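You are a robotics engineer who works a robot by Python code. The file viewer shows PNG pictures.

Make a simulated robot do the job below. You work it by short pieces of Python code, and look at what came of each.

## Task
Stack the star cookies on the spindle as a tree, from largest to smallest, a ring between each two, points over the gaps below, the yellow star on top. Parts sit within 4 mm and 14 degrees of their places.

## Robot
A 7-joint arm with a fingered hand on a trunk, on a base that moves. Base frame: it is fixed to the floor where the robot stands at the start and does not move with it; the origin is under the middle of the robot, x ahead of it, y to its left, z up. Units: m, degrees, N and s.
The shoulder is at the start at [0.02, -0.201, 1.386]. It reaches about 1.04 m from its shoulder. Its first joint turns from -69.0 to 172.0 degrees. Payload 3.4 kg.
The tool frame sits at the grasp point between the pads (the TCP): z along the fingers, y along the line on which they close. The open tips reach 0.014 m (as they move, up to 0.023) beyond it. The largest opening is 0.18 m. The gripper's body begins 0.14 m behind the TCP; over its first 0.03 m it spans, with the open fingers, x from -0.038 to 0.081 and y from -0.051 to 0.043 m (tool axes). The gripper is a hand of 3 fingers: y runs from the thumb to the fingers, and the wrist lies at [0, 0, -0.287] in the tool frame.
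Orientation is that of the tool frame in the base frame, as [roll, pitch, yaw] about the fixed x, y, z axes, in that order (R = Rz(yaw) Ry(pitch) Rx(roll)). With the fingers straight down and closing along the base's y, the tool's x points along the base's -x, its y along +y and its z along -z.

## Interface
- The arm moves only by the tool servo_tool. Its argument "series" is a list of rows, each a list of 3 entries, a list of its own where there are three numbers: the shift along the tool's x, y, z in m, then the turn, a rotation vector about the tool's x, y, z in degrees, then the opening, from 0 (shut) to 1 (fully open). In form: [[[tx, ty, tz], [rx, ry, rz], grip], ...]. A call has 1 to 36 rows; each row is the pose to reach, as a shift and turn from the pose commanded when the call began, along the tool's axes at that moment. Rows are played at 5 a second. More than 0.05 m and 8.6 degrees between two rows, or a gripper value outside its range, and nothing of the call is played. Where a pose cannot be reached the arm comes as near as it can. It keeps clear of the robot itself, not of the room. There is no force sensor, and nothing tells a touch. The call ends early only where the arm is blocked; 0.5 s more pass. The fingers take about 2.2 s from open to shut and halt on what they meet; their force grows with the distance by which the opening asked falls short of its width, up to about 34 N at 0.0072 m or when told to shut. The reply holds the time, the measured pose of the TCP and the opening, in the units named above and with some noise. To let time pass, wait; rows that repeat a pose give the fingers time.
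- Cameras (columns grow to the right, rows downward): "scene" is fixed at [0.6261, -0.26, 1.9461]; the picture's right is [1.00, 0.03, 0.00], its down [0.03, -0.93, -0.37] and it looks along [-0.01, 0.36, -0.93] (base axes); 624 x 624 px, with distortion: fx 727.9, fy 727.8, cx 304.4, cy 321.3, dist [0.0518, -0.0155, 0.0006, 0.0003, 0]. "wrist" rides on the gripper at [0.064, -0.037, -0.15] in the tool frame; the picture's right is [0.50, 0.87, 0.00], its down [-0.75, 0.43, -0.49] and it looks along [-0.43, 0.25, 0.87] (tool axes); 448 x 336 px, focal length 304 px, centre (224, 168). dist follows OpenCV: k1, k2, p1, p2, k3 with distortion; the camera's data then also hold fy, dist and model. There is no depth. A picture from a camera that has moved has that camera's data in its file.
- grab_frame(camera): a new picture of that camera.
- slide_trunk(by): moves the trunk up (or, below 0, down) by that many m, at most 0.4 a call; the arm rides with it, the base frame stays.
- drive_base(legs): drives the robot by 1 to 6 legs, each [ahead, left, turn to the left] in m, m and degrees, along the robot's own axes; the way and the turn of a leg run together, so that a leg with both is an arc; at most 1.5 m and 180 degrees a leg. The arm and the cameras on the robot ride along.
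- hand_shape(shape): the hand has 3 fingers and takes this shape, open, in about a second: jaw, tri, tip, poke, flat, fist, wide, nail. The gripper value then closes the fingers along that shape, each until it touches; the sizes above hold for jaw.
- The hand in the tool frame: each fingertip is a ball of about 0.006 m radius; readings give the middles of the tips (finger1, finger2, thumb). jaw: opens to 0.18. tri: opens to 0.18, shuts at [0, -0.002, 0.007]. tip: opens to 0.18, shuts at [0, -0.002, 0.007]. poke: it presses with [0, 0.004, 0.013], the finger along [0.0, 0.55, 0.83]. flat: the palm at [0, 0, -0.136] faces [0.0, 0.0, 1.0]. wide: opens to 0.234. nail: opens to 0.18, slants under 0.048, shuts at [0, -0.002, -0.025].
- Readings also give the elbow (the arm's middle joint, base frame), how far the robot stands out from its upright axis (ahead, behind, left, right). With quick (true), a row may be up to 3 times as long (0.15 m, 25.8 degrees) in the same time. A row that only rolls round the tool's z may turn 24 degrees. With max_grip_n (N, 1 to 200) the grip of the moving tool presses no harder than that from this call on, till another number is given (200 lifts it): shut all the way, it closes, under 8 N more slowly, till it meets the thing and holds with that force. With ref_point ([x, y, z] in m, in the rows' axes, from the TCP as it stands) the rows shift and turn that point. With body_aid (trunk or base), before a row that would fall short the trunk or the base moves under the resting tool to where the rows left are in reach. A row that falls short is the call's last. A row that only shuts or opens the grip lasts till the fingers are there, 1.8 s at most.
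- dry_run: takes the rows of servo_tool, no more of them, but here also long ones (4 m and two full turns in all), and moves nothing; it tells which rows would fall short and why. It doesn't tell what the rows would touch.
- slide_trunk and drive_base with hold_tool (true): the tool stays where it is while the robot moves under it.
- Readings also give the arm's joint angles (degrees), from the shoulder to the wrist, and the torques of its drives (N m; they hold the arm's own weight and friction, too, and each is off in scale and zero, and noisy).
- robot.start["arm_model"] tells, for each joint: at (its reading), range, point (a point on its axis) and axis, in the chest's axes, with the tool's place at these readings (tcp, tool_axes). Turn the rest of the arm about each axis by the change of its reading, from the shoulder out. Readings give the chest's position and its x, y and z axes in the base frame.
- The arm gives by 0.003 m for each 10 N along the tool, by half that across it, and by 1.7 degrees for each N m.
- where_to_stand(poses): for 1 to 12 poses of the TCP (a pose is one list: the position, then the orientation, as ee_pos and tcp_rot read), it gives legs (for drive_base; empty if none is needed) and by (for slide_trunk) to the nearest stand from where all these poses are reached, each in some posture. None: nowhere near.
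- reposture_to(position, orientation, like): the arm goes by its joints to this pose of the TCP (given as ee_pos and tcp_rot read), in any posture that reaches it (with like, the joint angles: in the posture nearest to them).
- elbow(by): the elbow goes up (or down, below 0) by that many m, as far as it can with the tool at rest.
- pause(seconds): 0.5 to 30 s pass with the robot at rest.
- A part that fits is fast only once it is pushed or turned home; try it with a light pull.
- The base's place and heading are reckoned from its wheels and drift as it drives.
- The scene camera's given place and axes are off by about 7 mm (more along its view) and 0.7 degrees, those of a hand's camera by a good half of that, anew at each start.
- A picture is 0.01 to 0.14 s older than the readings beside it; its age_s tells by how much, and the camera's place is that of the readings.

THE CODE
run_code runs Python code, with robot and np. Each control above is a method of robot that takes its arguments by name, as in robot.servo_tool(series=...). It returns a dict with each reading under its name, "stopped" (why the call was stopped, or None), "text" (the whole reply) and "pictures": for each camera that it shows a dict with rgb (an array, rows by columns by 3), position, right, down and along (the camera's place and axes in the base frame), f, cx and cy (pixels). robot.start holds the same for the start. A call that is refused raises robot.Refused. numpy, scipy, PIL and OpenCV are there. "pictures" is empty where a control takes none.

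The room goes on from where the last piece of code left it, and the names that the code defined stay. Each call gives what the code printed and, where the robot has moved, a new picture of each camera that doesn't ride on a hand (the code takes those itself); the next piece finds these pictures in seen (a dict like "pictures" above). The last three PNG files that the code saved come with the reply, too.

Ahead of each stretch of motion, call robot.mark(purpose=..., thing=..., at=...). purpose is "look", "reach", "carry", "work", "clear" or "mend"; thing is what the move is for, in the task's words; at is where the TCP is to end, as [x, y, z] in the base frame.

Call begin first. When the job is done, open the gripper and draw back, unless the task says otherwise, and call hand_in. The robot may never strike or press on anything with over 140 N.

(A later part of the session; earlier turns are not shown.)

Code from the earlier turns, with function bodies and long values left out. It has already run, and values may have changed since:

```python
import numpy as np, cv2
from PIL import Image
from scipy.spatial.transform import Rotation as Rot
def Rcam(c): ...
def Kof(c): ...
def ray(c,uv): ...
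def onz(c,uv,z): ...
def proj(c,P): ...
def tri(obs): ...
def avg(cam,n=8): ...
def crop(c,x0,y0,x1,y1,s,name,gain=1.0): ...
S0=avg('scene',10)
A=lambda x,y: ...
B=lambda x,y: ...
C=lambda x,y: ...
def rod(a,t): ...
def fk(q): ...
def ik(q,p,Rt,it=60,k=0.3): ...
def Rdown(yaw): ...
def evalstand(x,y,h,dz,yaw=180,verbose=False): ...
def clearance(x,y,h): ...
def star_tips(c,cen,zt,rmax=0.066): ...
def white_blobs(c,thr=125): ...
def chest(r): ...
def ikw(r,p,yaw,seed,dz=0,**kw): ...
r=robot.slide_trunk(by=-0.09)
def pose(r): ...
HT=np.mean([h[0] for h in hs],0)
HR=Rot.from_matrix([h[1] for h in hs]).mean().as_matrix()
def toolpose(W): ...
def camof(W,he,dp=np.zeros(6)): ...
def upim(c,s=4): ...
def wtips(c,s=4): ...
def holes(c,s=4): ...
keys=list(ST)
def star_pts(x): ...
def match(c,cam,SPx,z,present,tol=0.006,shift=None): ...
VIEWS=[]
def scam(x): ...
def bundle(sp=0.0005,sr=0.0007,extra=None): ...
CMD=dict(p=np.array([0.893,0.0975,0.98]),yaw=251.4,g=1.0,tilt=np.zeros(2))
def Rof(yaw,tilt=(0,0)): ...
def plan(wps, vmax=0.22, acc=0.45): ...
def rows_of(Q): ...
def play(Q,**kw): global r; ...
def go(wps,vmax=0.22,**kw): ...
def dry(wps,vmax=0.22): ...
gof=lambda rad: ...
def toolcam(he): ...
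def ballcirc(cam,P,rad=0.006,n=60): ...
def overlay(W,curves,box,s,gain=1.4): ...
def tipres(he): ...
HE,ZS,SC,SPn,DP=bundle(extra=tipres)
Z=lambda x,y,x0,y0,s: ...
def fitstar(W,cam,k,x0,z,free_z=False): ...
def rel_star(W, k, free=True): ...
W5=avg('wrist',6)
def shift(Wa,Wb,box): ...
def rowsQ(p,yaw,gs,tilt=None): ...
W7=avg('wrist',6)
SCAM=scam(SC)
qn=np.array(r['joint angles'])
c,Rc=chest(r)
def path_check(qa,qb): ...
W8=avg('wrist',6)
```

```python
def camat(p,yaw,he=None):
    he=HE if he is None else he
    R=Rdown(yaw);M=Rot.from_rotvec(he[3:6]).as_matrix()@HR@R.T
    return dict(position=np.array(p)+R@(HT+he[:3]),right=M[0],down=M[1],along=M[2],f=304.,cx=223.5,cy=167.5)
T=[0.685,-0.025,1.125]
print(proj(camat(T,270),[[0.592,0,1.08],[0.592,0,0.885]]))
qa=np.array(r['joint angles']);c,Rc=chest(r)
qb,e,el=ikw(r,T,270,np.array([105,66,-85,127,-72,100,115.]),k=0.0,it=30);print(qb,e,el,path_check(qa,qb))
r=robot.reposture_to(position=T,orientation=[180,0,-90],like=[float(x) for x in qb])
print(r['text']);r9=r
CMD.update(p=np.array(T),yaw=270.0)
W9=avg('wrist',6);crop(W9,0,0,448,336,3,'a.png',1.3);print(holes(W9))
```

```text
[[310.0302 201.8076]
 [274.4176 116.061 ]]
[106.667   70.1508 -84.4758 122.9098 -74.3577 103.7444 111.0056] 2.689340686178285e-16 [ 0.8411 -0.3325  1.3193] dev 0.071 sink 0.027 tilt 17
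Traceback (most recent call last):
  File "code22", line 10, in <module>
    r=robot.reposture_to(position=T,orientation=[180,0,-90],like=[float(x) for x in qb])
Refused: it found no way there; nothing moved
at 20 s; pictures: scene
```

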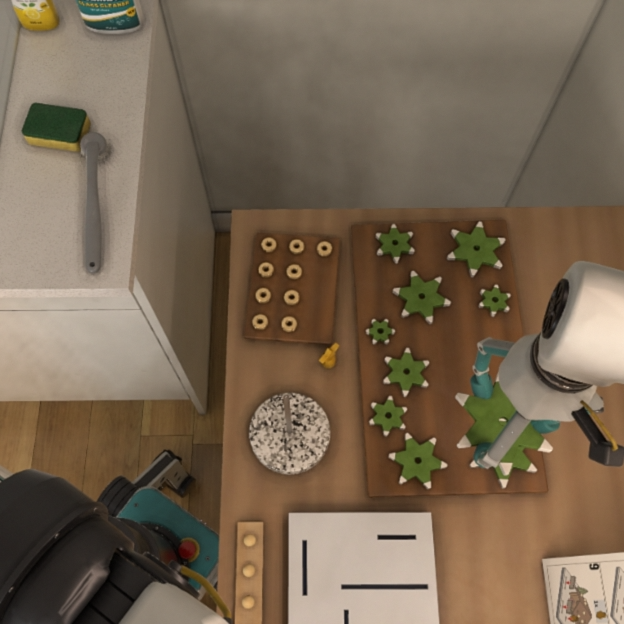

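```python
def dry1(*poses):
    Q=np.array([np.r_[p,y,0,0,0] for p,y in poses]);return robot.dry_run(series=rows_of(Q))['text']
print(dry1((T,270)));print()
print(dry1(([0.592,0,1.12],270),([0.592,0,0.95],270)));print()
print(dry1(([0.592,0,1.15],270),([0.59,0.17,1.1],270),([0.59,0.17,0.89],270)));print()
print(dry1(([0.55,0.31,0.89],270)));print()
print(dry1(([0.894,0.31,0.885],260)));print()
for ps in ([[*T,180,0,-90]],[[0.592,0,1.12,180,0,-90],[0.592,0,0.95,180,0,-90]],[[0.55,0.31,0.89,180,0,-90]],[[0.894,0.31,0.885,180,0,-100]]):
    print(robot.where_to_stand(poses=ps)['text'])
```

```text
every row is in reach
fingertips at the last pose, as now bent (base frame): [[0.667, -0.056, 1.118], [0.667, 0.006, 1.118], [0.72, -0.025, 1.119]]

every row is in reach
fingertips at the last pose, as now bent (base frame): [[0.574, -0.031, 0.943], [0.574, 0.031, 0.943], [0.627, 0.0, 0.944]]

would fall short: row 3 (row 3: joint 1, 2 at its end (1 is at the shoulder); short by 0.105 m and 0.0 degrees; another posture of the arm reaches the last pose; with body_aid the robot looks for a place from which the rows are in reach)
fingertips at the last pose, as now bent (base frame): [[0.572, 0.139, 0.883], [0.572, 0.201, 0.883], [0.625, 0.17, 0.884]]

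would fall short: row 1 (row 1: joint 1, 2 at its end (1 is at the shoulder); short by 0.174 m and 1.0 degrees; another posture of the arm reaches the last pose; with body_aid the robot looks for a place from which the rows are in reach)
fingertips at the last pose, as now bent (base frame): [[0.532, 0.279, 0.883], [0.532, 0.341, 0.883], [0.585, 0.31, 0.884]]

would fall short: row 1 (row 1: joint 1, 2 at its end (1 is at the shoulder); short by 0.12 m and 3.0 degrees; another posture of the arm reaches the last pose; with body_aid the robot looks for a place from which the rows are in reach)
fingertips at the last pose, as now bent (base frame): [[0.871, 0.283, 0.878], [0.882, 0.344, 0.878], [0.929, 0.304, 0.879]]

legs: []
by: 0.0
legs: []
by: 0.0
legs: []
by: 0.0
legs: [[0.075, 0.0, 0.0]]
by: -0.2
at 20 s; pictures: scene
```

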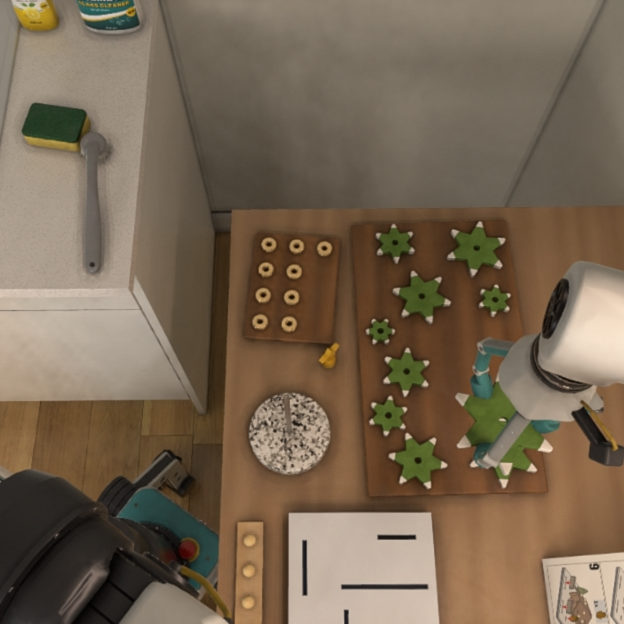

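```python
T2=[0.79,-0.055,1.115]
qb,e,el=ikw(r,T2,270,np.array([80,75,-60,115,-72,100,100.]),k=0.0,it=30);print(qb,e,el,path_check(qa,qb))
try:
    r=robot.reposture_to(position=T2,orientation=[180,0,-90],like=[float(x) for x in qb])
    print(r['text']);r9=r
    CMD.update(p=np.array(T2),yaw=270.0)
    W9=avg('wrist',6);crop(W9,0,0,448,336,3,'a.png',1.3);print(holes(W9))
except robot.Refused as ex: print('refused',ex)
```

```text
[ 83.0655  78.7419 -60.4865 112.7702 -82.8561 110.3827  90.9941] 4.255000737561643e-16 [ 0.8303 -0.386   1.2747] dev 0.081 sink 0.015 tilt 8
clock: 23.4
ee_pos: [0.791, -0.0551, 1.1151]
tcp_rot: [179.8, -0.1, -90.1]
finger_gap: 0.0599
shape: jaw
fingertips: [[0.0306, 0.0178, 0.0074], [-0.03, 0.0179, 0.0074], [0.0001, -0.0366, 0.0075]]
joint angles: [72.9, 76.7, -50.0, 114.0, -84.6, 112.4, 93.0]
joint torques: [16.19, 5.79, 11.79, -1.81, 0.61, 0.13, -0.19]
elbow: [0.8326, -0.3752, 1.2701]
trunk travel left (down, up): [-0.381, 0.162]
robot x, y, heading: [0.283, -0.1718, 56.1]
stands out: [0.479, 0.26, 0.27, 0.655]
chest position: [0.2943, -0.1714, 1.2836]
chest axes: [[0.5578, 0.8297, -0.0201], [-0.8298, 0.558, 0.0057], [0.0159, 0.0135, 0.9998]]
[[123.1141  37.6837  64.4375]
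 [223.3893  79.1447  54.75  ]
 [224.3215 137.7017  13.4375]
 [220.7578 148.4323 112.125 ]
 [ 59.316  184.8629  23.3125]
 [131.0375 217.8107  23.5625]
 [ 57.7765 231.7455  19.1875]
 [131.9938 264.515   12.5   ]]
at 23 s; pictures: scene, a.png
```

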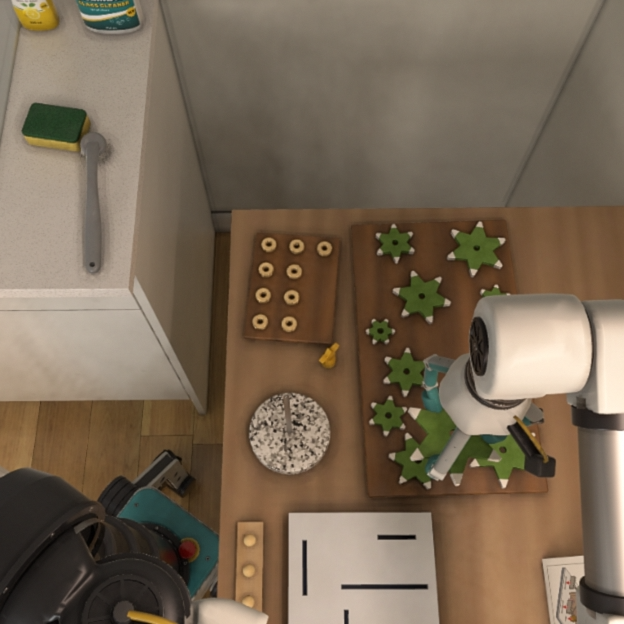

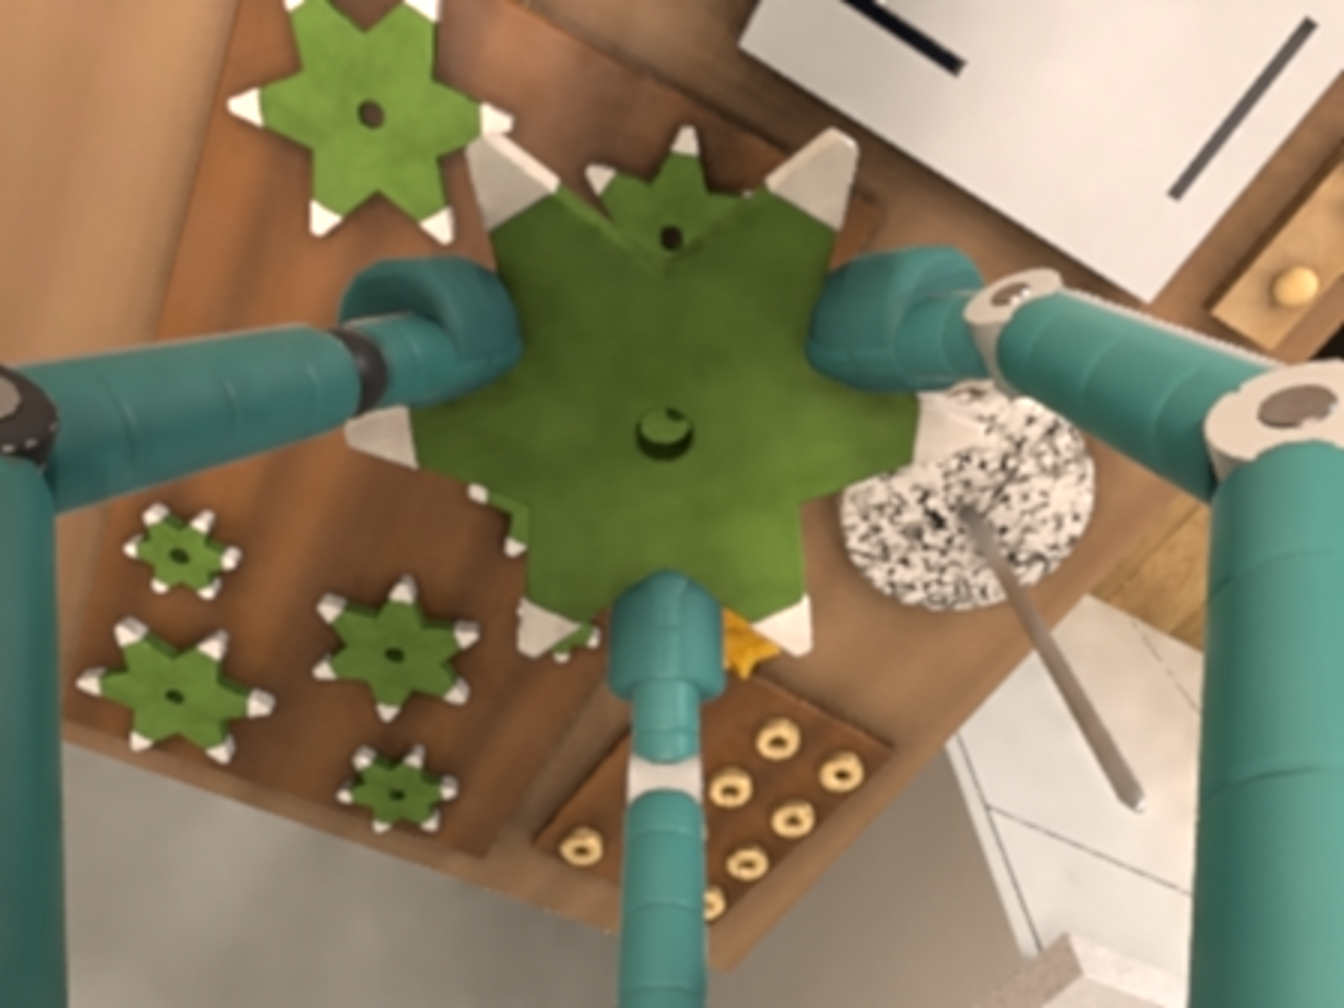

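```python
def view_obs(W,present):
    return match(W,camof(W,HE),SPn,ZS,present)
left=[k for k in keys if k!='f']
for W in (W8,W9): VIEWS.append(dict(W=W,obs=view_obs(W,left)))
VIEWS.append(dict(W=W5,obs=view_obs(W5,keys)))
print([len(v['obs']) for v in VIEWS]);SP=SPn
HE,ZS,SC,SPn,DP=bundle(sp=0.0008,sr=0.001,extra=tipres);print(HE,ZS);print(DP);SCAM=scam(SC)
crop(W9,345,225,400,280,16,'a.png',1.2)
crop(W9,275,120,375,215,10,'b.png',1.2)
crop(S0,275,385,305,440,20,'c.png',1.2)
```

```text
[63, 49, 47, 25, 22, 36, 20]
rms 0.17 rms 0.13 rms 0.15 rms 0.59 rms 1.06 rms 0.28 rms 0.38 rms 0.12 
sd [0.001  0.0007 0.002  0.0015 0.002  0.0031 0.0019 0.0023]
[-0.001   0.0026  0.0018 -0.004   0.0042 -0.0002 -0.0006] 0.8805145892990742
[[ 0.0021  0.     -0.0002 -0.0003 -0.0014  0.0003]
 [-0.0002 -0.0002 -0.0006 -0.0003  0.0003 -0.0007]
 [ 0.0011 -0.0001  0.0001  0.0005  0.0008 -0.0003]
 [-0.0002 -0.0002 -0.001  -0.0004  0.0001  0.0008]
 [-0.0002 -0.0003  0.001   0.0003 -0.0001 -0.0002]
 [-0.0004  0.0008  0.0001 -0.     -0.0002  0.0002]
 [-0.0005  0.0001  0.0005  0.0001  0.0001 -0.0001]]
at 23 s; pictures: a.png, b.png, c.png
```

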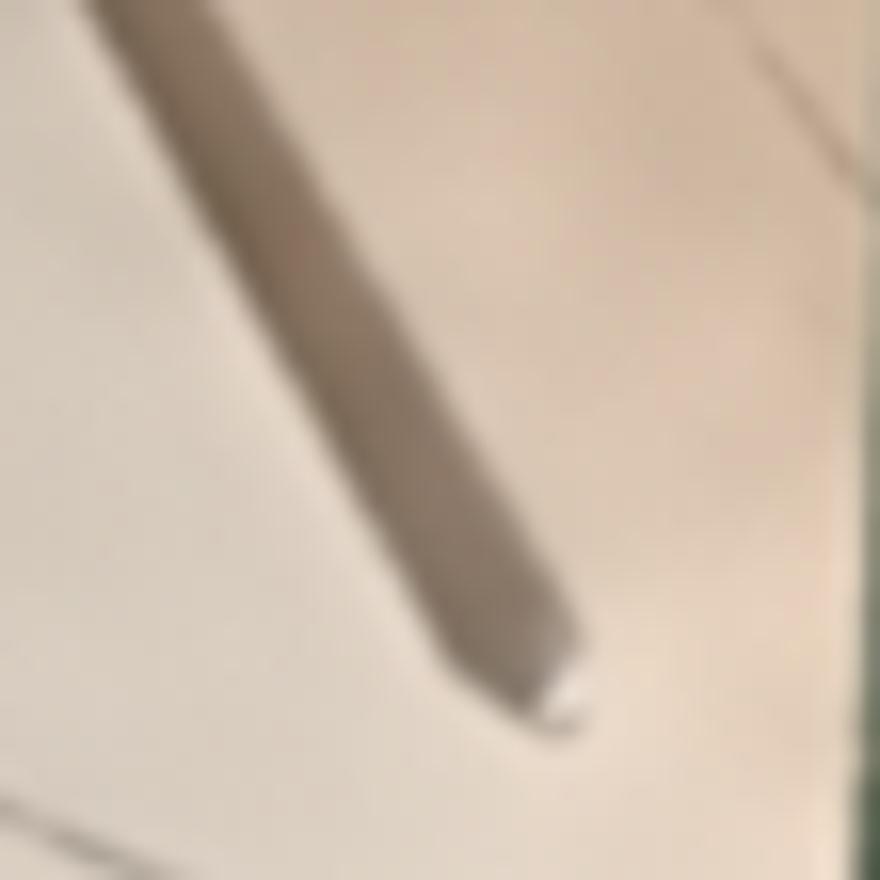

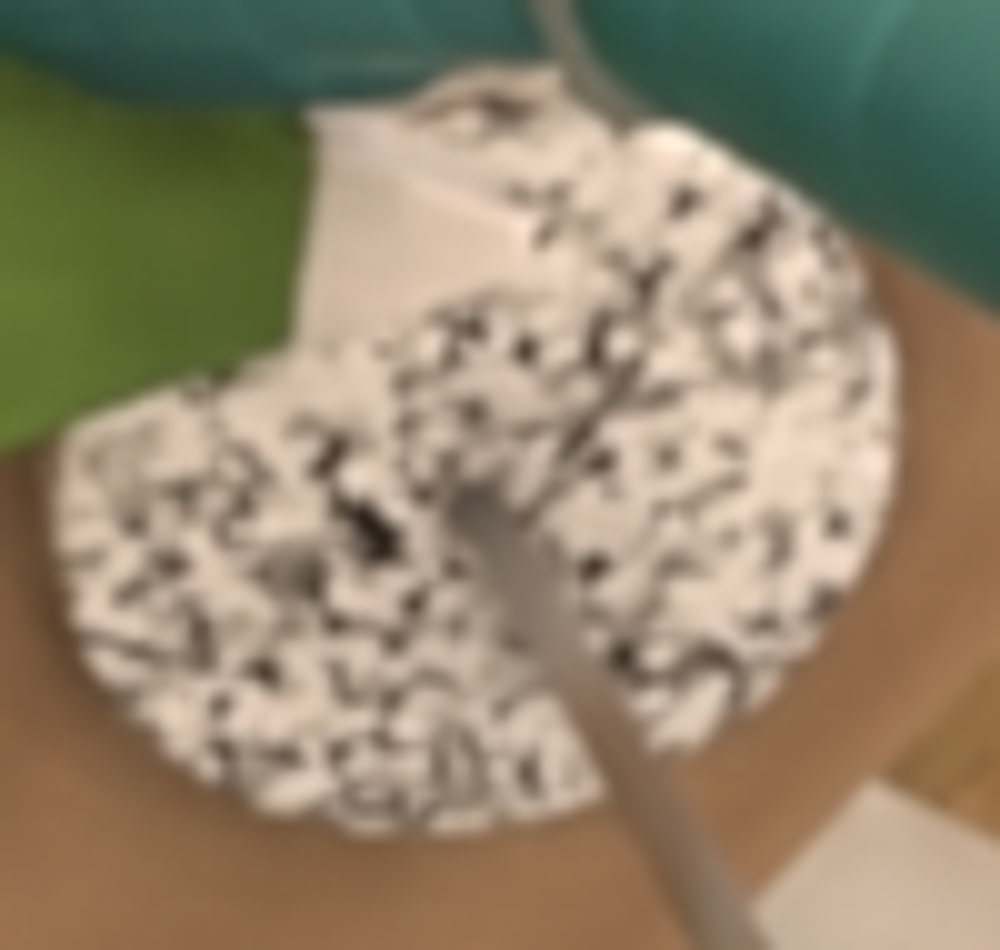

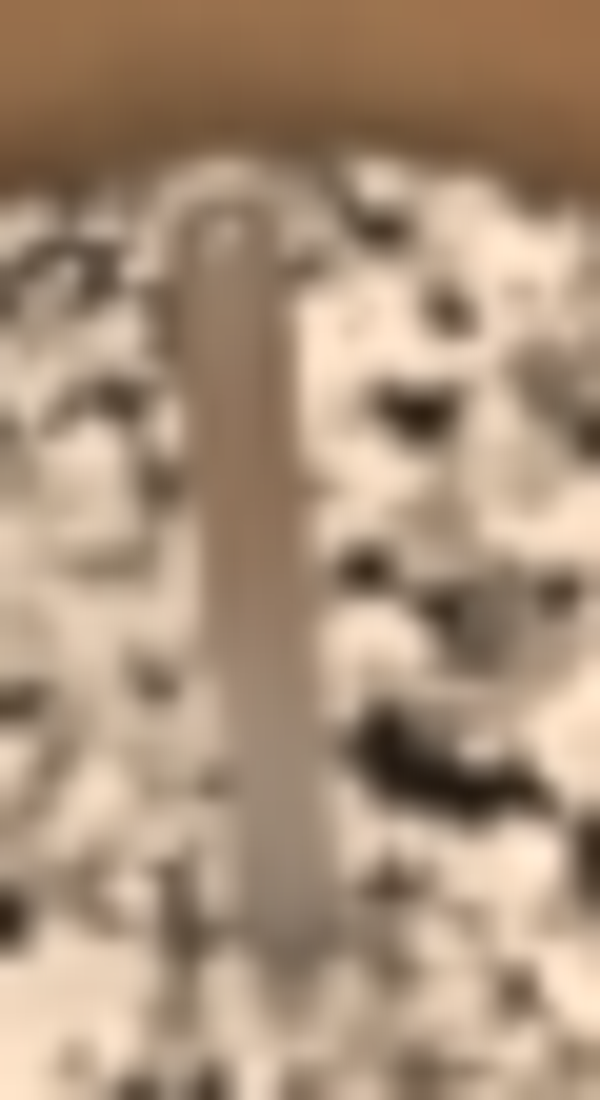

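```python
c9=camof(W9,HE,DP[5]);c8=camof(W8,HE,DP[4])
tip9=Z(563,716,345,225,16);tipS=Z(228,230,275,385,20)
print('tip',tri([(c9,tip9),(SCAM,tipS)]))
print('shoulder',tri([(c9,Z(517,650,345,225,16)),(SCAM,Z(228,262,275,385,20))]))
print('base',tri([(c9,Z(475,512,275,120,10)),(SCAM,Z(290,950,275,385,20)),(c8,B(1043,497))]))
print('blob',tri([(c9,Z(368,532,275,120,10)),(SCAM,Z(435,775,275,385,20)),(c8,B(1015,505))]))
T3=[0.675,-0.03,1.108]
print(proj(camat(T3,270),[[0.592,0,1.08],[0.592,0,1.0],[0.592,0,0.885]])*3)
print(dry([dict(p=T3,yaw=270)]))
```

```text
tip (array([0.5938, 0.0006, 1.0665]), [array([-0.4,  0.4]), array([-0.1,  0.4])])
shoulder (array([0.5938, 0.0006, 1.0612]), [array([ 0., -0.]), array([ 0., -0.])])
base (array([0.5931, 0.0006, 0.8831]), [array([ 0.6, -0.7]), array([ 0.1, -1.1]), array([ 0.1, -0.2])])
blob (array([0.6036, 0.012 , 0.8829]), [array([0.6, 0.1]), array([0.1, 0.1]), array([-0.5,  0. ])])
[[900.2834 645.7957]
 [846.1993 488.8793]
 [802.24   361.3385]]
every row is in reach
fingertips at the last pose, as now bent (base frame): [[0.657, -0.06, 1.101], [0.657, 0.0, 1.101], [0.711, -0.03, 1.101]]
at 23 s; pictures: scene
```

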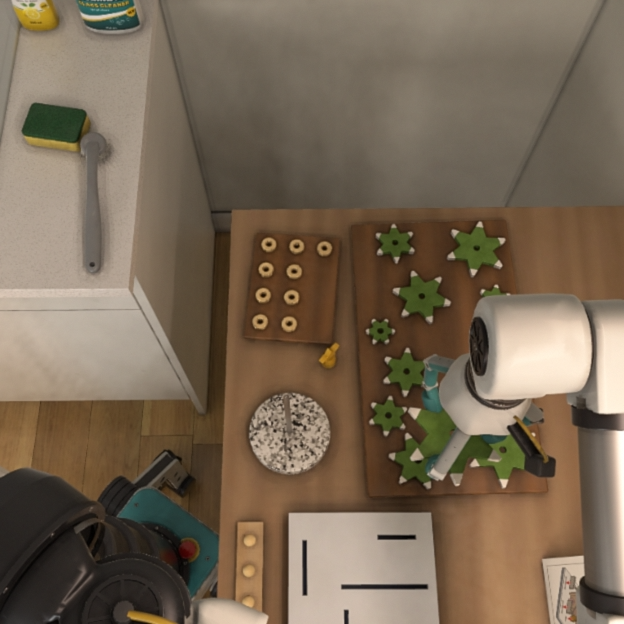

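```python
TIP=np.array([0.5938,0.0006,1.0665])
T3=[0.66,-0.015,1.095]
print(proj(camat(T3,270),[TIP,TIP-[0,0,0.03]])*3)
go([dict(p=T3,yaw=270)])
W10=avg('wrist',6);r10=r
c10=camof(W10,HE);print(toolpose(W10)[0],Rot.from_matrix(toolpose(W10)[1]).as_euler('xyz',degrees=True))
u=proj(c10,TIP)[0];print(u)
crop(W10,0,0,448,336,3,'a.png',1.3)
x0,y0=int(u[0])-25,int(u[1])-30
Image.fromarray(overlay(W10,[(proj(c10,TIP),(255,0,0))],(x0,y0,x0+50,y0+50),16,1.2)).save('b.png');print(x0,y0)
```

```text
[[879.0112 572.8524]
 [856.5197 508.8327]]
t 25.2 n 6 stopped None cmd [ 0.66  -0.015  1.095] 270.0 | meas [0.6598, -0.0155, 1.0921] [179.9, -0.1, -90.1] gap 0.0599 
   q [81.5, 63.7, -62.1, 126.8, -81.7, 108.3, 119.6] elbow [0.8482, -0.2897, 1.2671] chest z 1.2851 
   tq [18.66, 2.18, 10.66, -1.94, 0.71, 0.0, -0.15] tips [[0.0306, 0.0178, 0.0074], [-0.03, 0.0179, 0.0074], [0.0005, -0.0354, 0.0077]]
[ 0.6618 -0.0145  1.0934] [179.865   -0.1606 -90.1487]
[295.9521 192.5557]
270 162
at 25 s; pictures: scene, a.png, b.png
```

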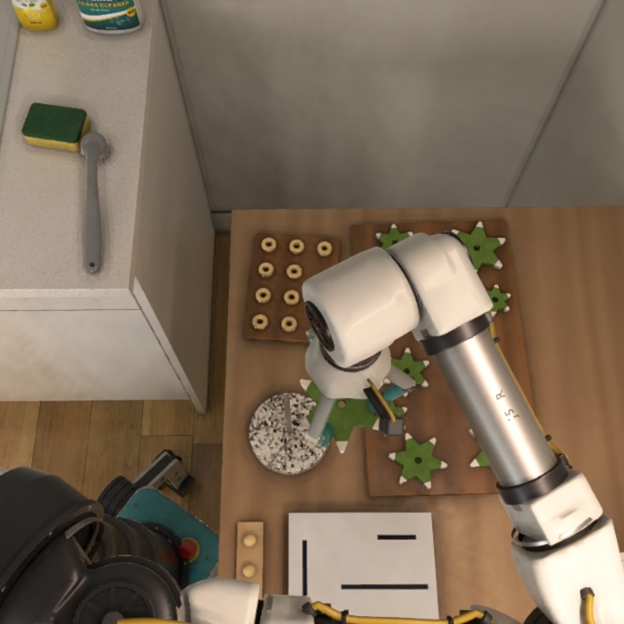

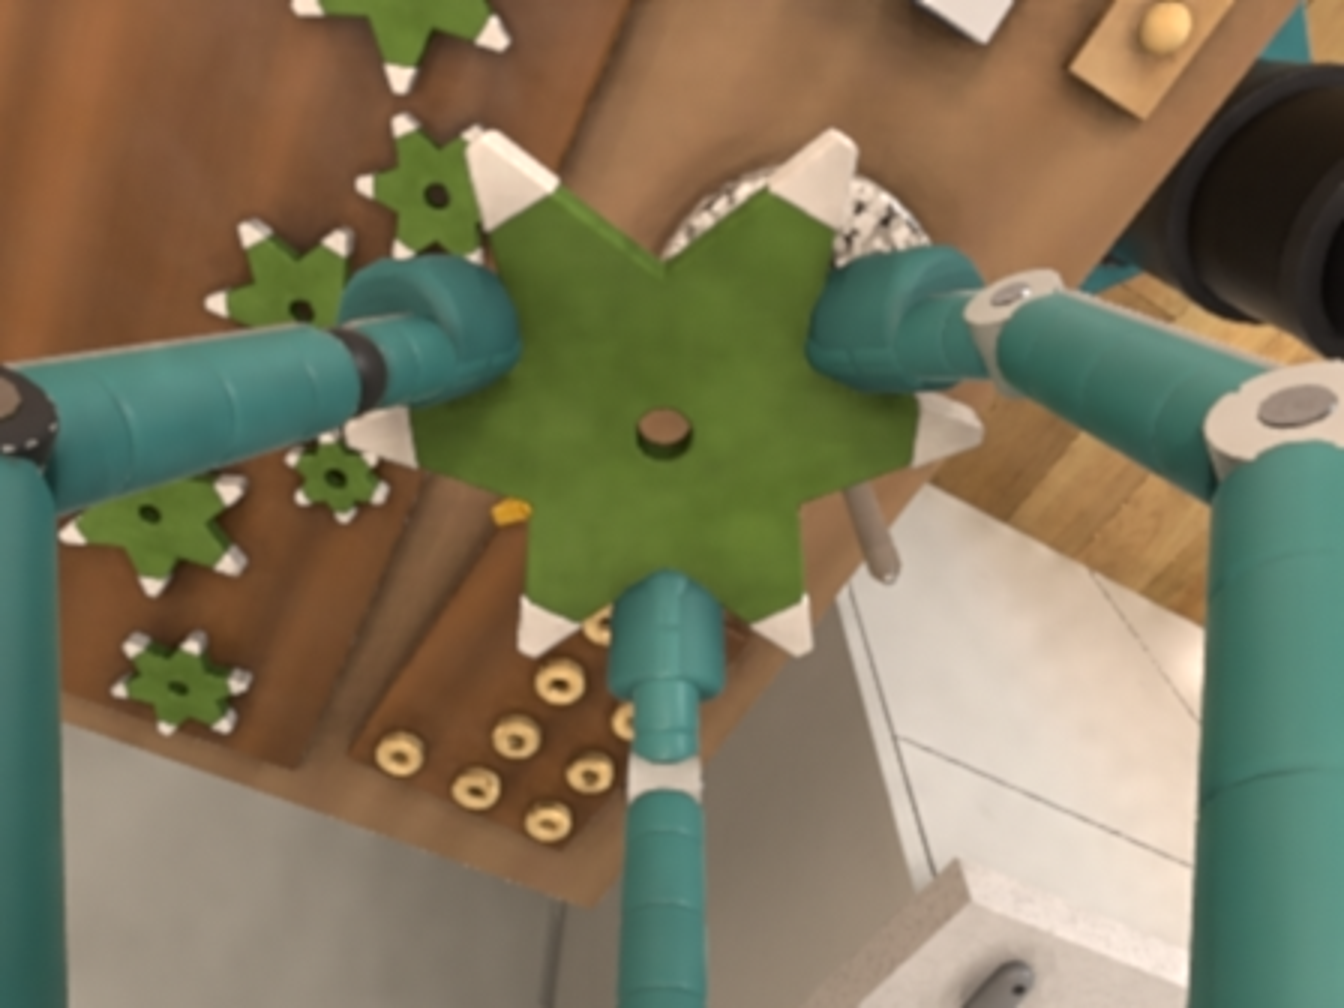

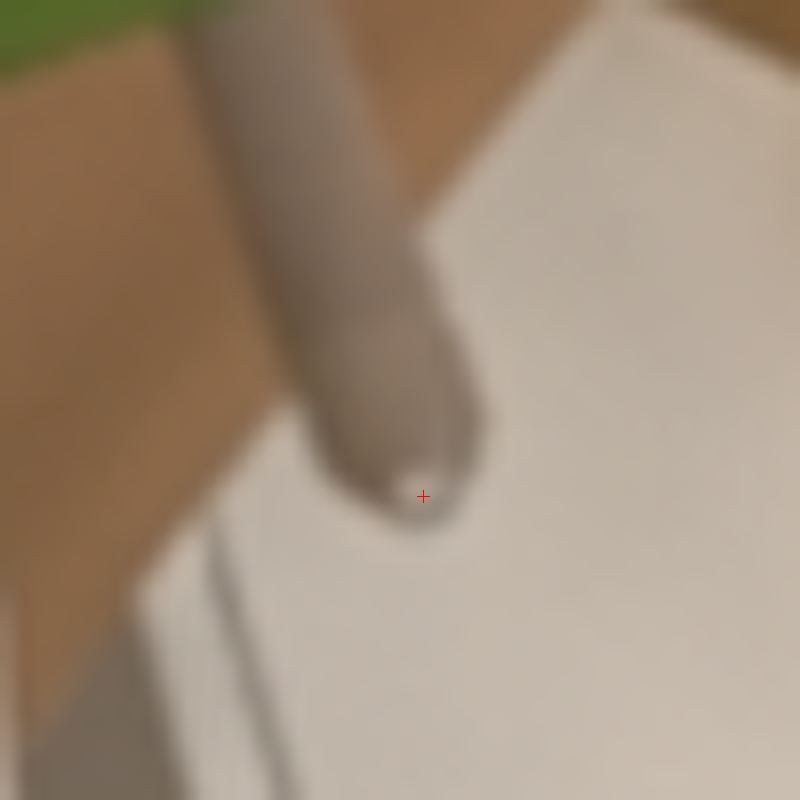

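```python
def held_center(uv,zt):
    return onz(toolcam(HE),uv,zt)[0]
hc=held_center((221.05,144.4),0.0032);print('held centre',hc)
off=toolpose(W10)[0]-CMD['p'];print('off',off)
OFF=np.array([0.0012,0.0003,-0.0016])
tgt=TIP-Rdown(270)@np.r_[hc[:2],0]-OFF+[0,0,0.0115+0.003];print(tgt)
go([dict(p=tgt+[0,0,0.008],blend=0.008),dict(p=tgt,v=0.04)])
W11=avg('wrist',8);r11=r
def show_hole(W,name='b.png',hc=None,box=(196,120,246,170),s=16,gain=1.6):
    c=camof(W,HE);print('tool',toolpose(W)[0],Rot.from_matrix(toolpose(W)[1]).as_euler('xyz',degrees=True),'tip px pred',proj(c,TIP))
    a=overlay(W,[(proj(c,TIP),(255,0,0))],box,s,gain);Image.fromarray(a).save(name)
show_hole(W11)
crop(W11,0,0,448,336,3,'a.png',1.3)
```

```text
held centre [ 0.0007 -0.0004  0.0032]
off [ 0.0018  0.0005 -0.0016]
[0.5922 0.001  1.0826]
t 26.9 n 5 stopped None cmd [0.5922 0.001  1.0826] 270.0 | meas [0.5904, -0.0, 1.0832] [179.8, -0.1, -90.1] gap 0.0599 
   q [89.2, 54.6, -72.6, 131.1, -80.1, 102.8, 133.7] elbow [0.8513, -0.2259, 1.2862] chest z 1.2863 
   tq [19.35, 0.32, 9.59, -1.85, 0.55, 0.0, -0.16] tips [[0.0306, 0.0178, 0.0074], [-0.03, 0.0179, 0.0074], [0.0005, -0.0354, 0.0077]]
tool [ 0.5915 -0.0009  1.0818] [179.8379  -0.1607 -90.2246] tip px pred [[216.398  137.1859]]
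at 27 s; pictures: scene, b.png, a.png
```

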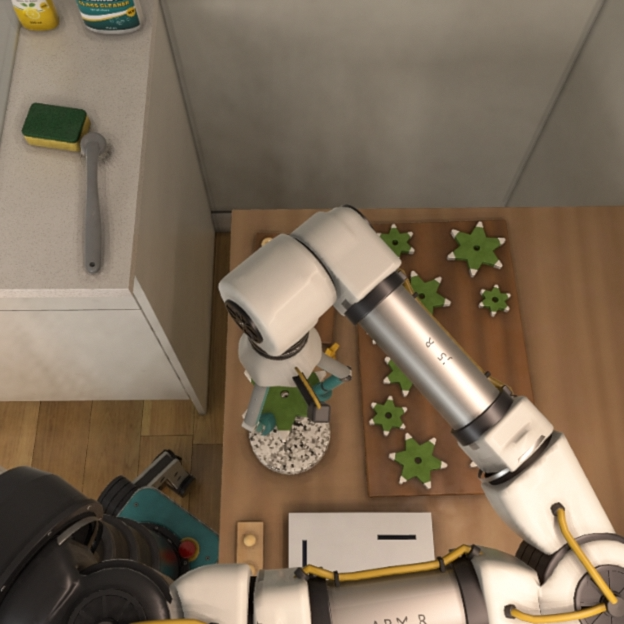

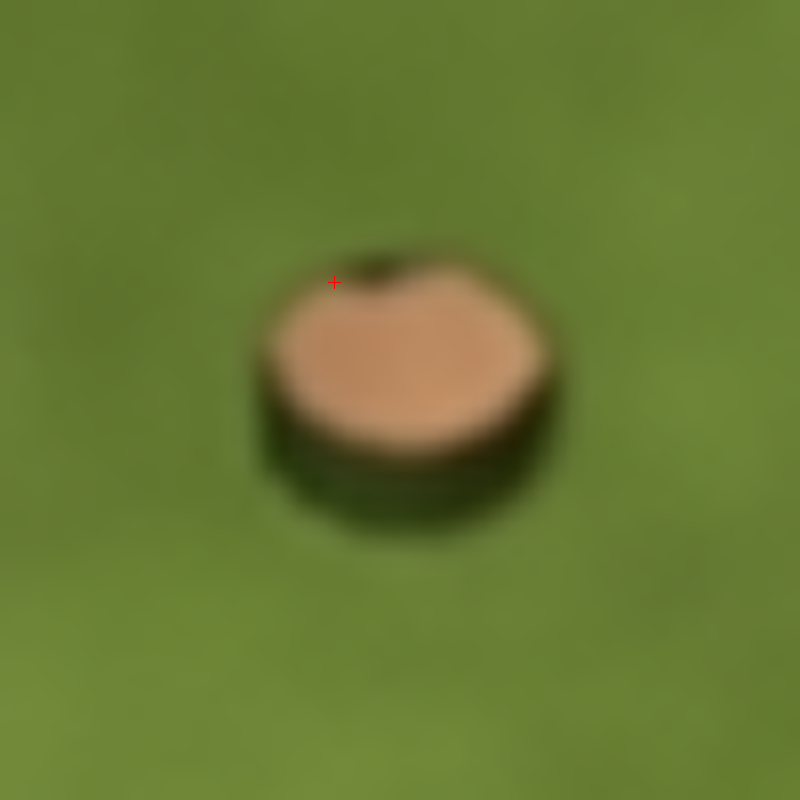

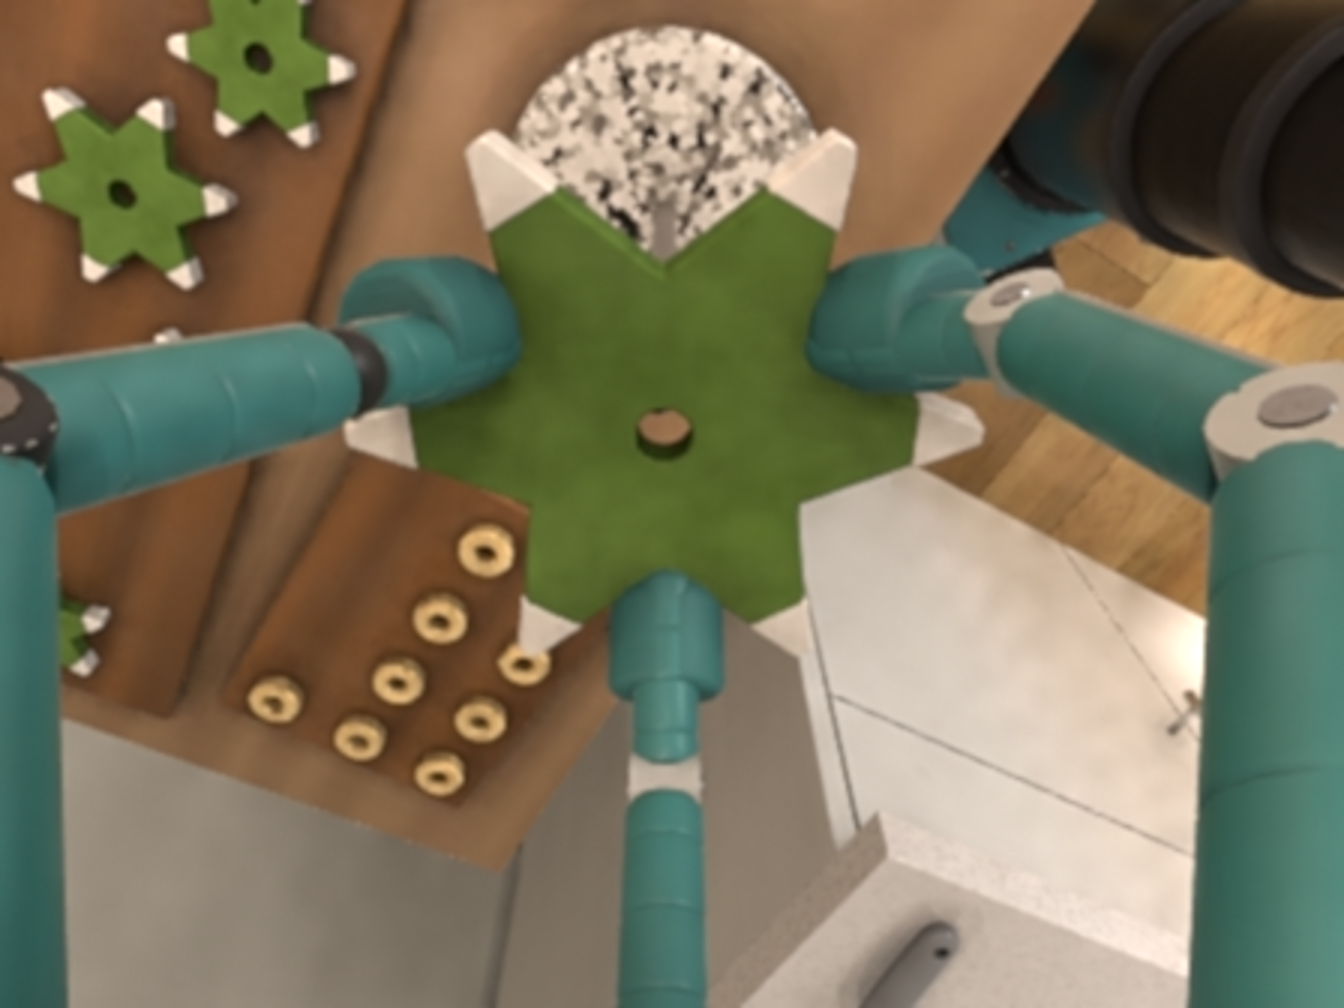

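```python
tcH=toolcam(HE)
tipT=onz(tcH,(218.8,135.8),0.015)[0];print(tipT,proj(tcH,[hc[0],hc[1],0.015]))
d=Rdown(270)@np.r_[(tipT-hc)[:2],0];print(d)
p1=CMD['p']+d
go([dict(p=p1-[0,0,0.002],v=0.02,blend=0.001),dict(p=p1-[0,0,0.018],v=0.025)])
W12=avg('wrist',8);r12=r
show_hole(W12)
crop(W12,0,0,448,336,3,'a.png',1.3)
```

```text
[-0.     -0.0016  0.015 ] [[221.2736 135.8308]]
[ 0.0013  0.0007 -0.    ]
t 28.2 n 5 stopped None cmd [0.5935 0.0017 1.0646] 270.0 | meas [0.593, 0.0012, 1.0657] [179.9, -0.1, -90.1] gap 0.0598 
   q [87.4, 55.0, -73.6, 131.4, -82.5, 101.7, 133.1] elbow [0.8517, -0.2318, 1.2802] chest z 1.2863 
   tq [19.18, 1.59, 10.15, -1.82, 0.52, -0.16, -0.19] tips [[0.0311, 0.0165, 0.0058], [-0.03, 0.0179, 0.0074], [0.0002, -0.0357, 0.0064]]
tool [0.5935 0.0018 1.0647] [179.8792  -0.1986 -90.1155] tip px pred [[221.4877 147.6207]]
at 28 s; pictures: scene, b.png, a.png
```

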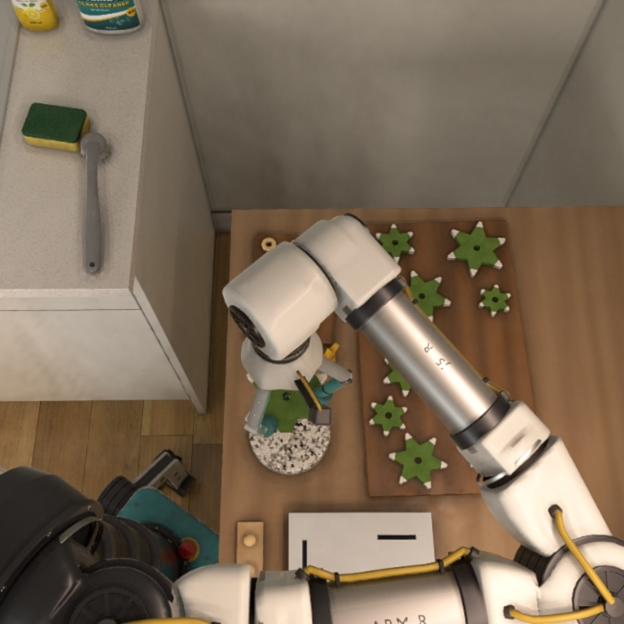

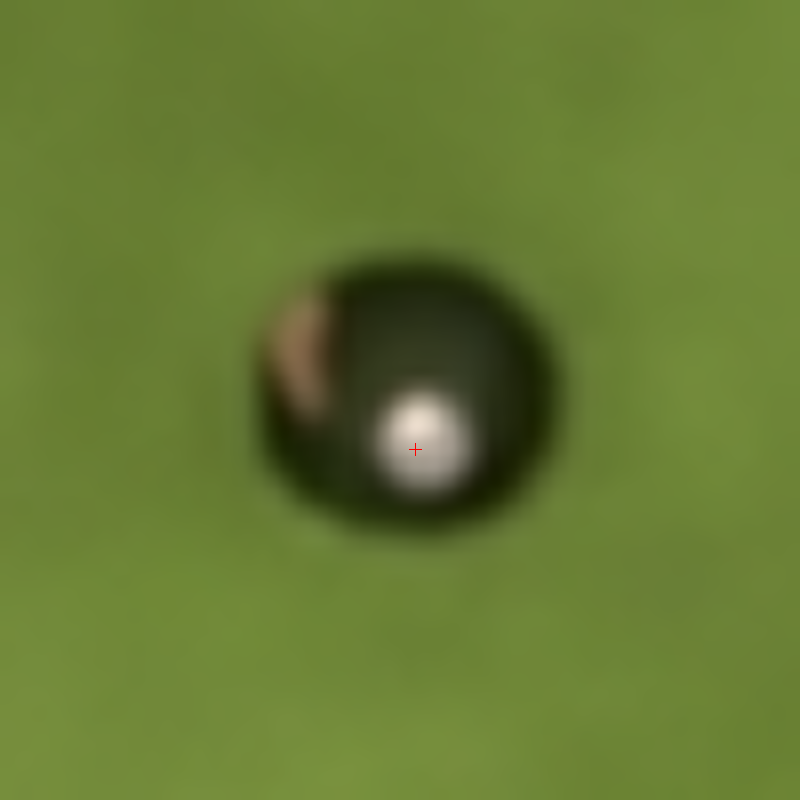

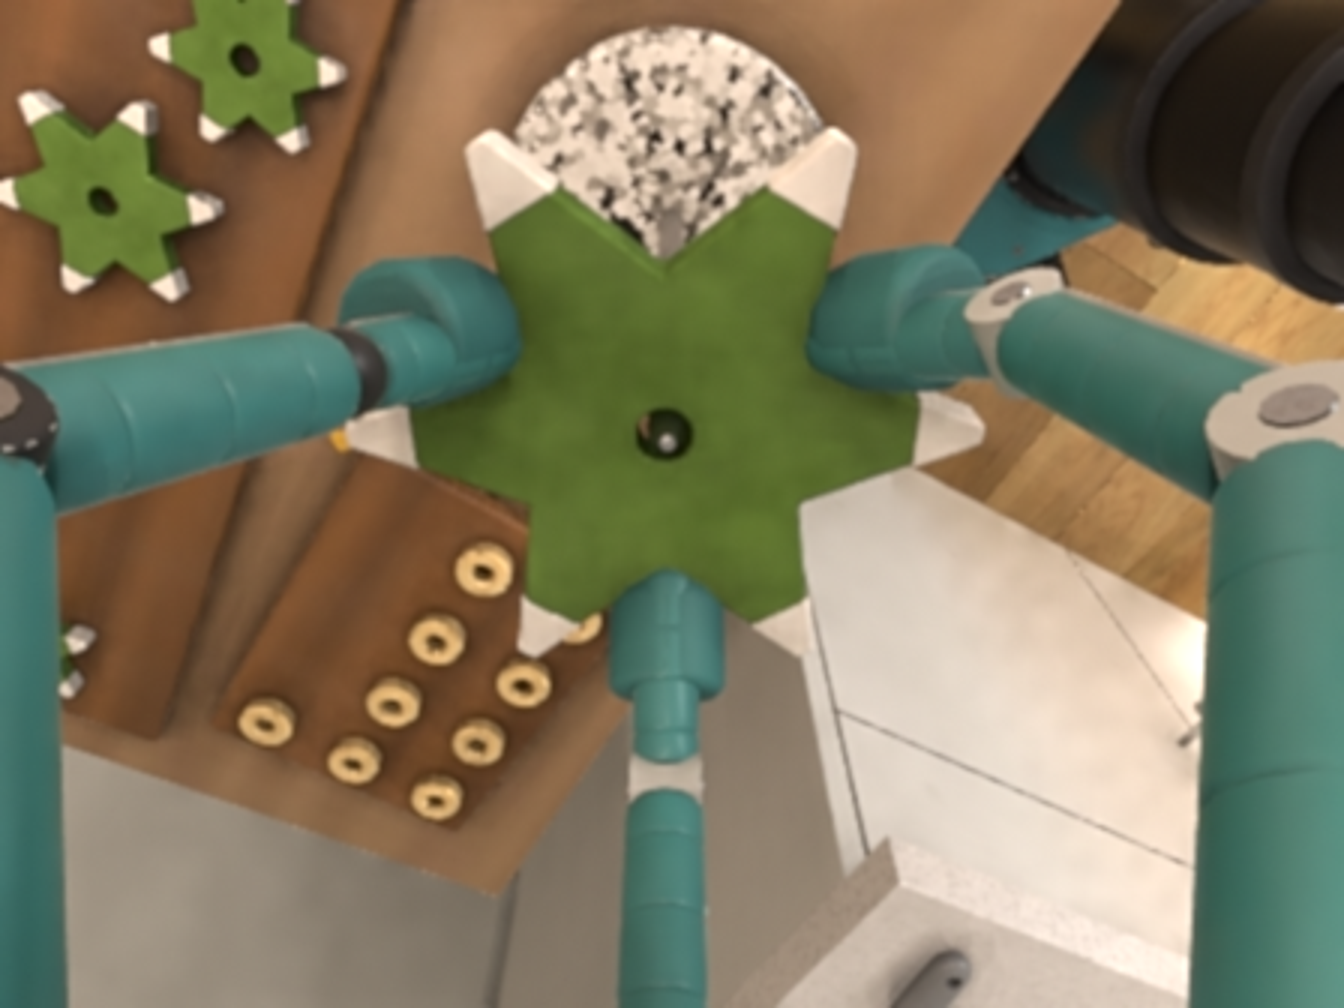

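```python
SPXY=np.array([0.5931,0.0015])
ZLOW=0.9375
print(dry([dict(p=[*SPXY,ZLOW])],0.07))
go([dict(p=[*SPXY,1.055],blend=0.003,v=0.04),dict(p=[*SPXY,ZLOW],v=0.07)])
W13=avg('wrist',6);r13=r
show_hole(W13,box=(186,110,256,180),s=12)
crop(W13,0,0,448,336,3,'a.png',1.3)
```

```text
every row is in reach
fingertips at the last pose, as now bent (base frame): [[0.576, -0.03, 0.93], [0.575, 0.031, 0.93], [0.629, 0.001, 0.93]]
t 31.1 n 11 stopped None cmd [0.5931 0.0015 0.9375] 270.0 | meas [0.5923, -0.0007, 0.9366] [179.9, -0.1, -90.1] gap 0.0599 
   q [74.7, 56.7, -82.4, 132.1, -100.7, 91.7, 130.8] elbow [0.8429, -0.2456, 1.224] chest z 1.2868 
   tq [18.62, 3.79, 10.26, 0.06, 0.64, 0.01, -0.19] tips [[0.0298, 0.0183, 0.0063], [-0.0295, 0.0177, 0.0068], [-0.0004, -0.0347, 0.0068]]
tool [0.5919 0.0007 0.9386] [179.8202  -0.0841 -90.1976] tip px pred [[205.5967 466.838 ]]
at 31 s; pictures: scene, b.png, a.png
```

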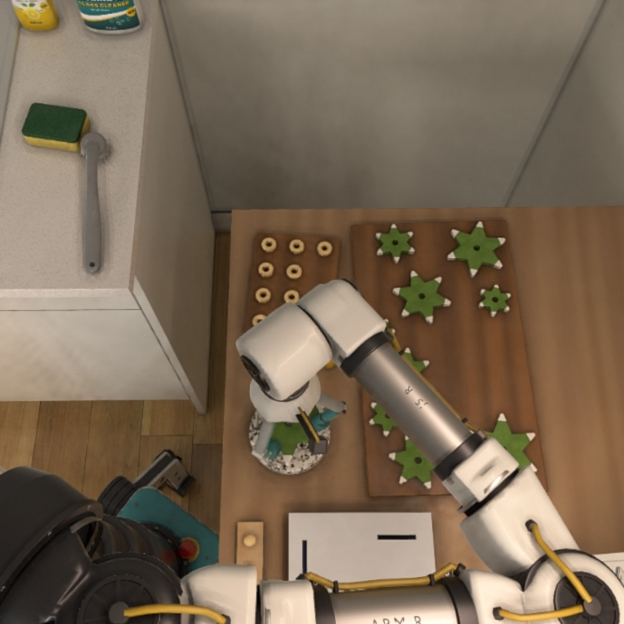

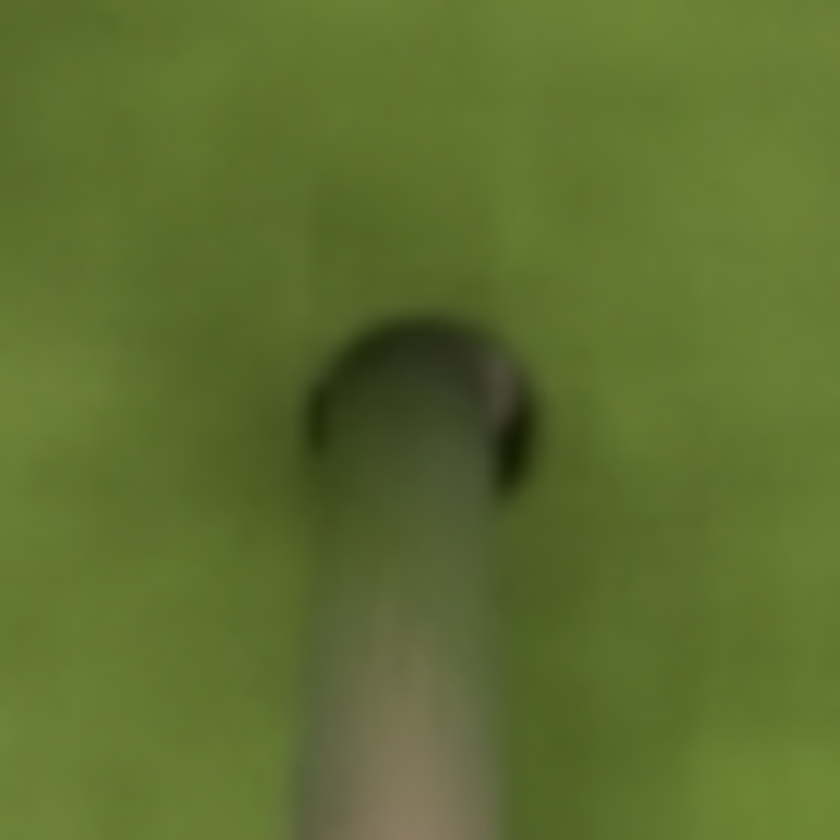

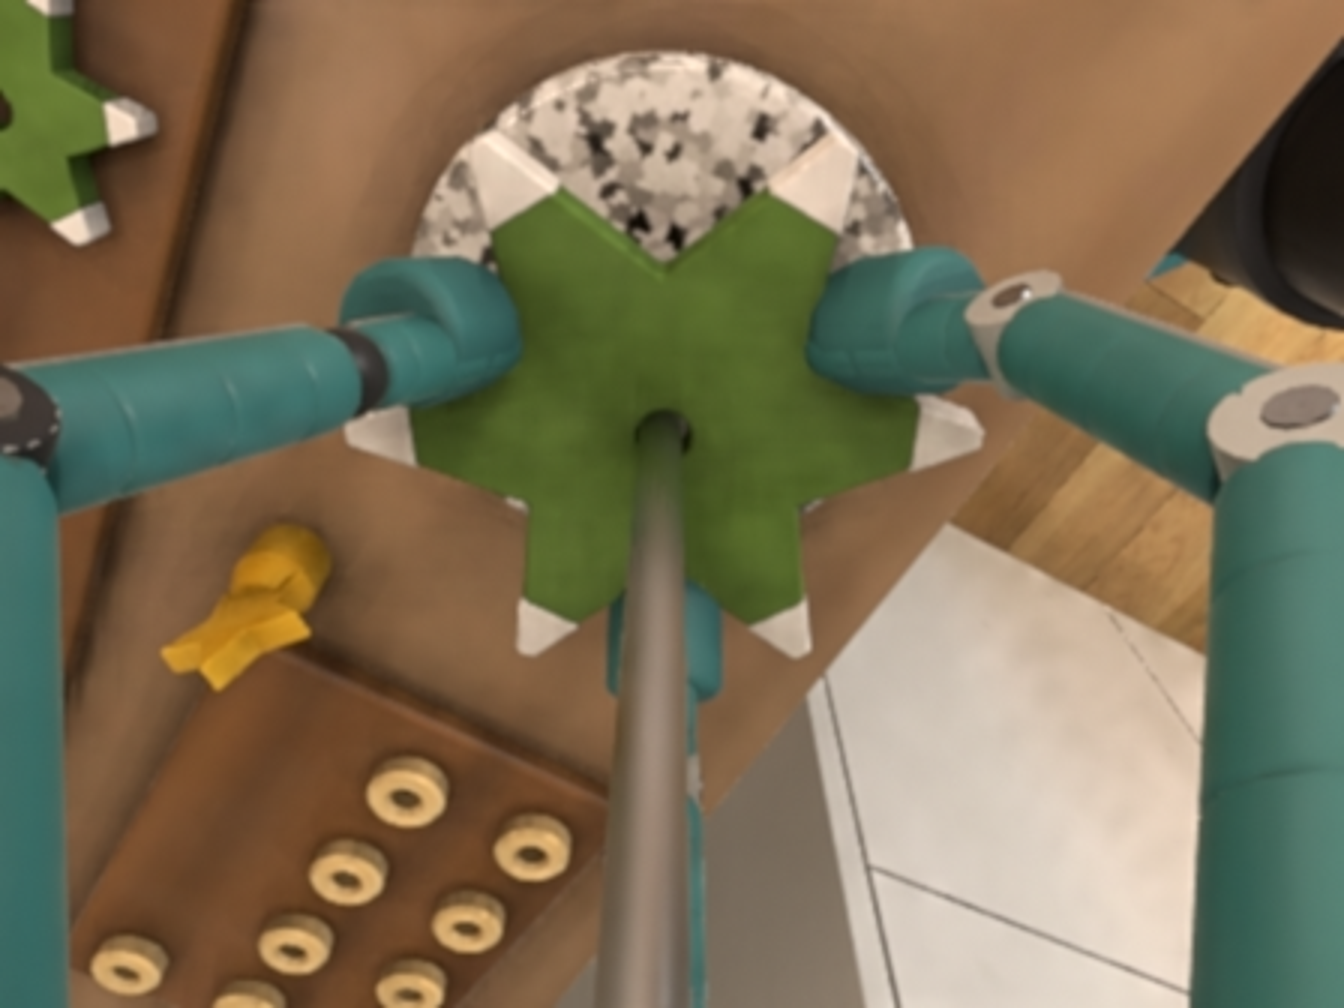

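```python
robot.mark(purpose='clear',thing='largest star cookie',at=[0.593,0.0015,1.10])
play(rowsQ(CMD['p'],270,[gof(0.042)]))
W14=avg('wrist',6);r14=r
crop(W14,0,0,448,336,3,'a.png',1.3)
crop(W14,90,240,210,336,10,'b.png',1.3)
crop(W14,45,165,125,240,14,'c.png',1.3)
```

```text
t 32.2 n 1 stopped None cmd [0.5931 0.0015 0.9375] 270.0 | meas [0.5924, -0.0011, 0.9365] [179.9, -0.1, -90.1] gap 0.0718 
   q [74.6, 56.8, -82.4, 132.1, -100.7, 91.7, 130.8] elbow [0.8429, -0.2456, 1.224] chest z 1.2868 
   tq [19.02, 2.85, 10.18, -0.06, 0.65, 0.01, -0.2] tips [[0.0358, 0.0205, 0.0059], [-0.0365, 0.0216, 0.0074], [0.0, -0.0421, 0.007]]
at 32 s; pictures: scene, a.png, b.png, c.png
```

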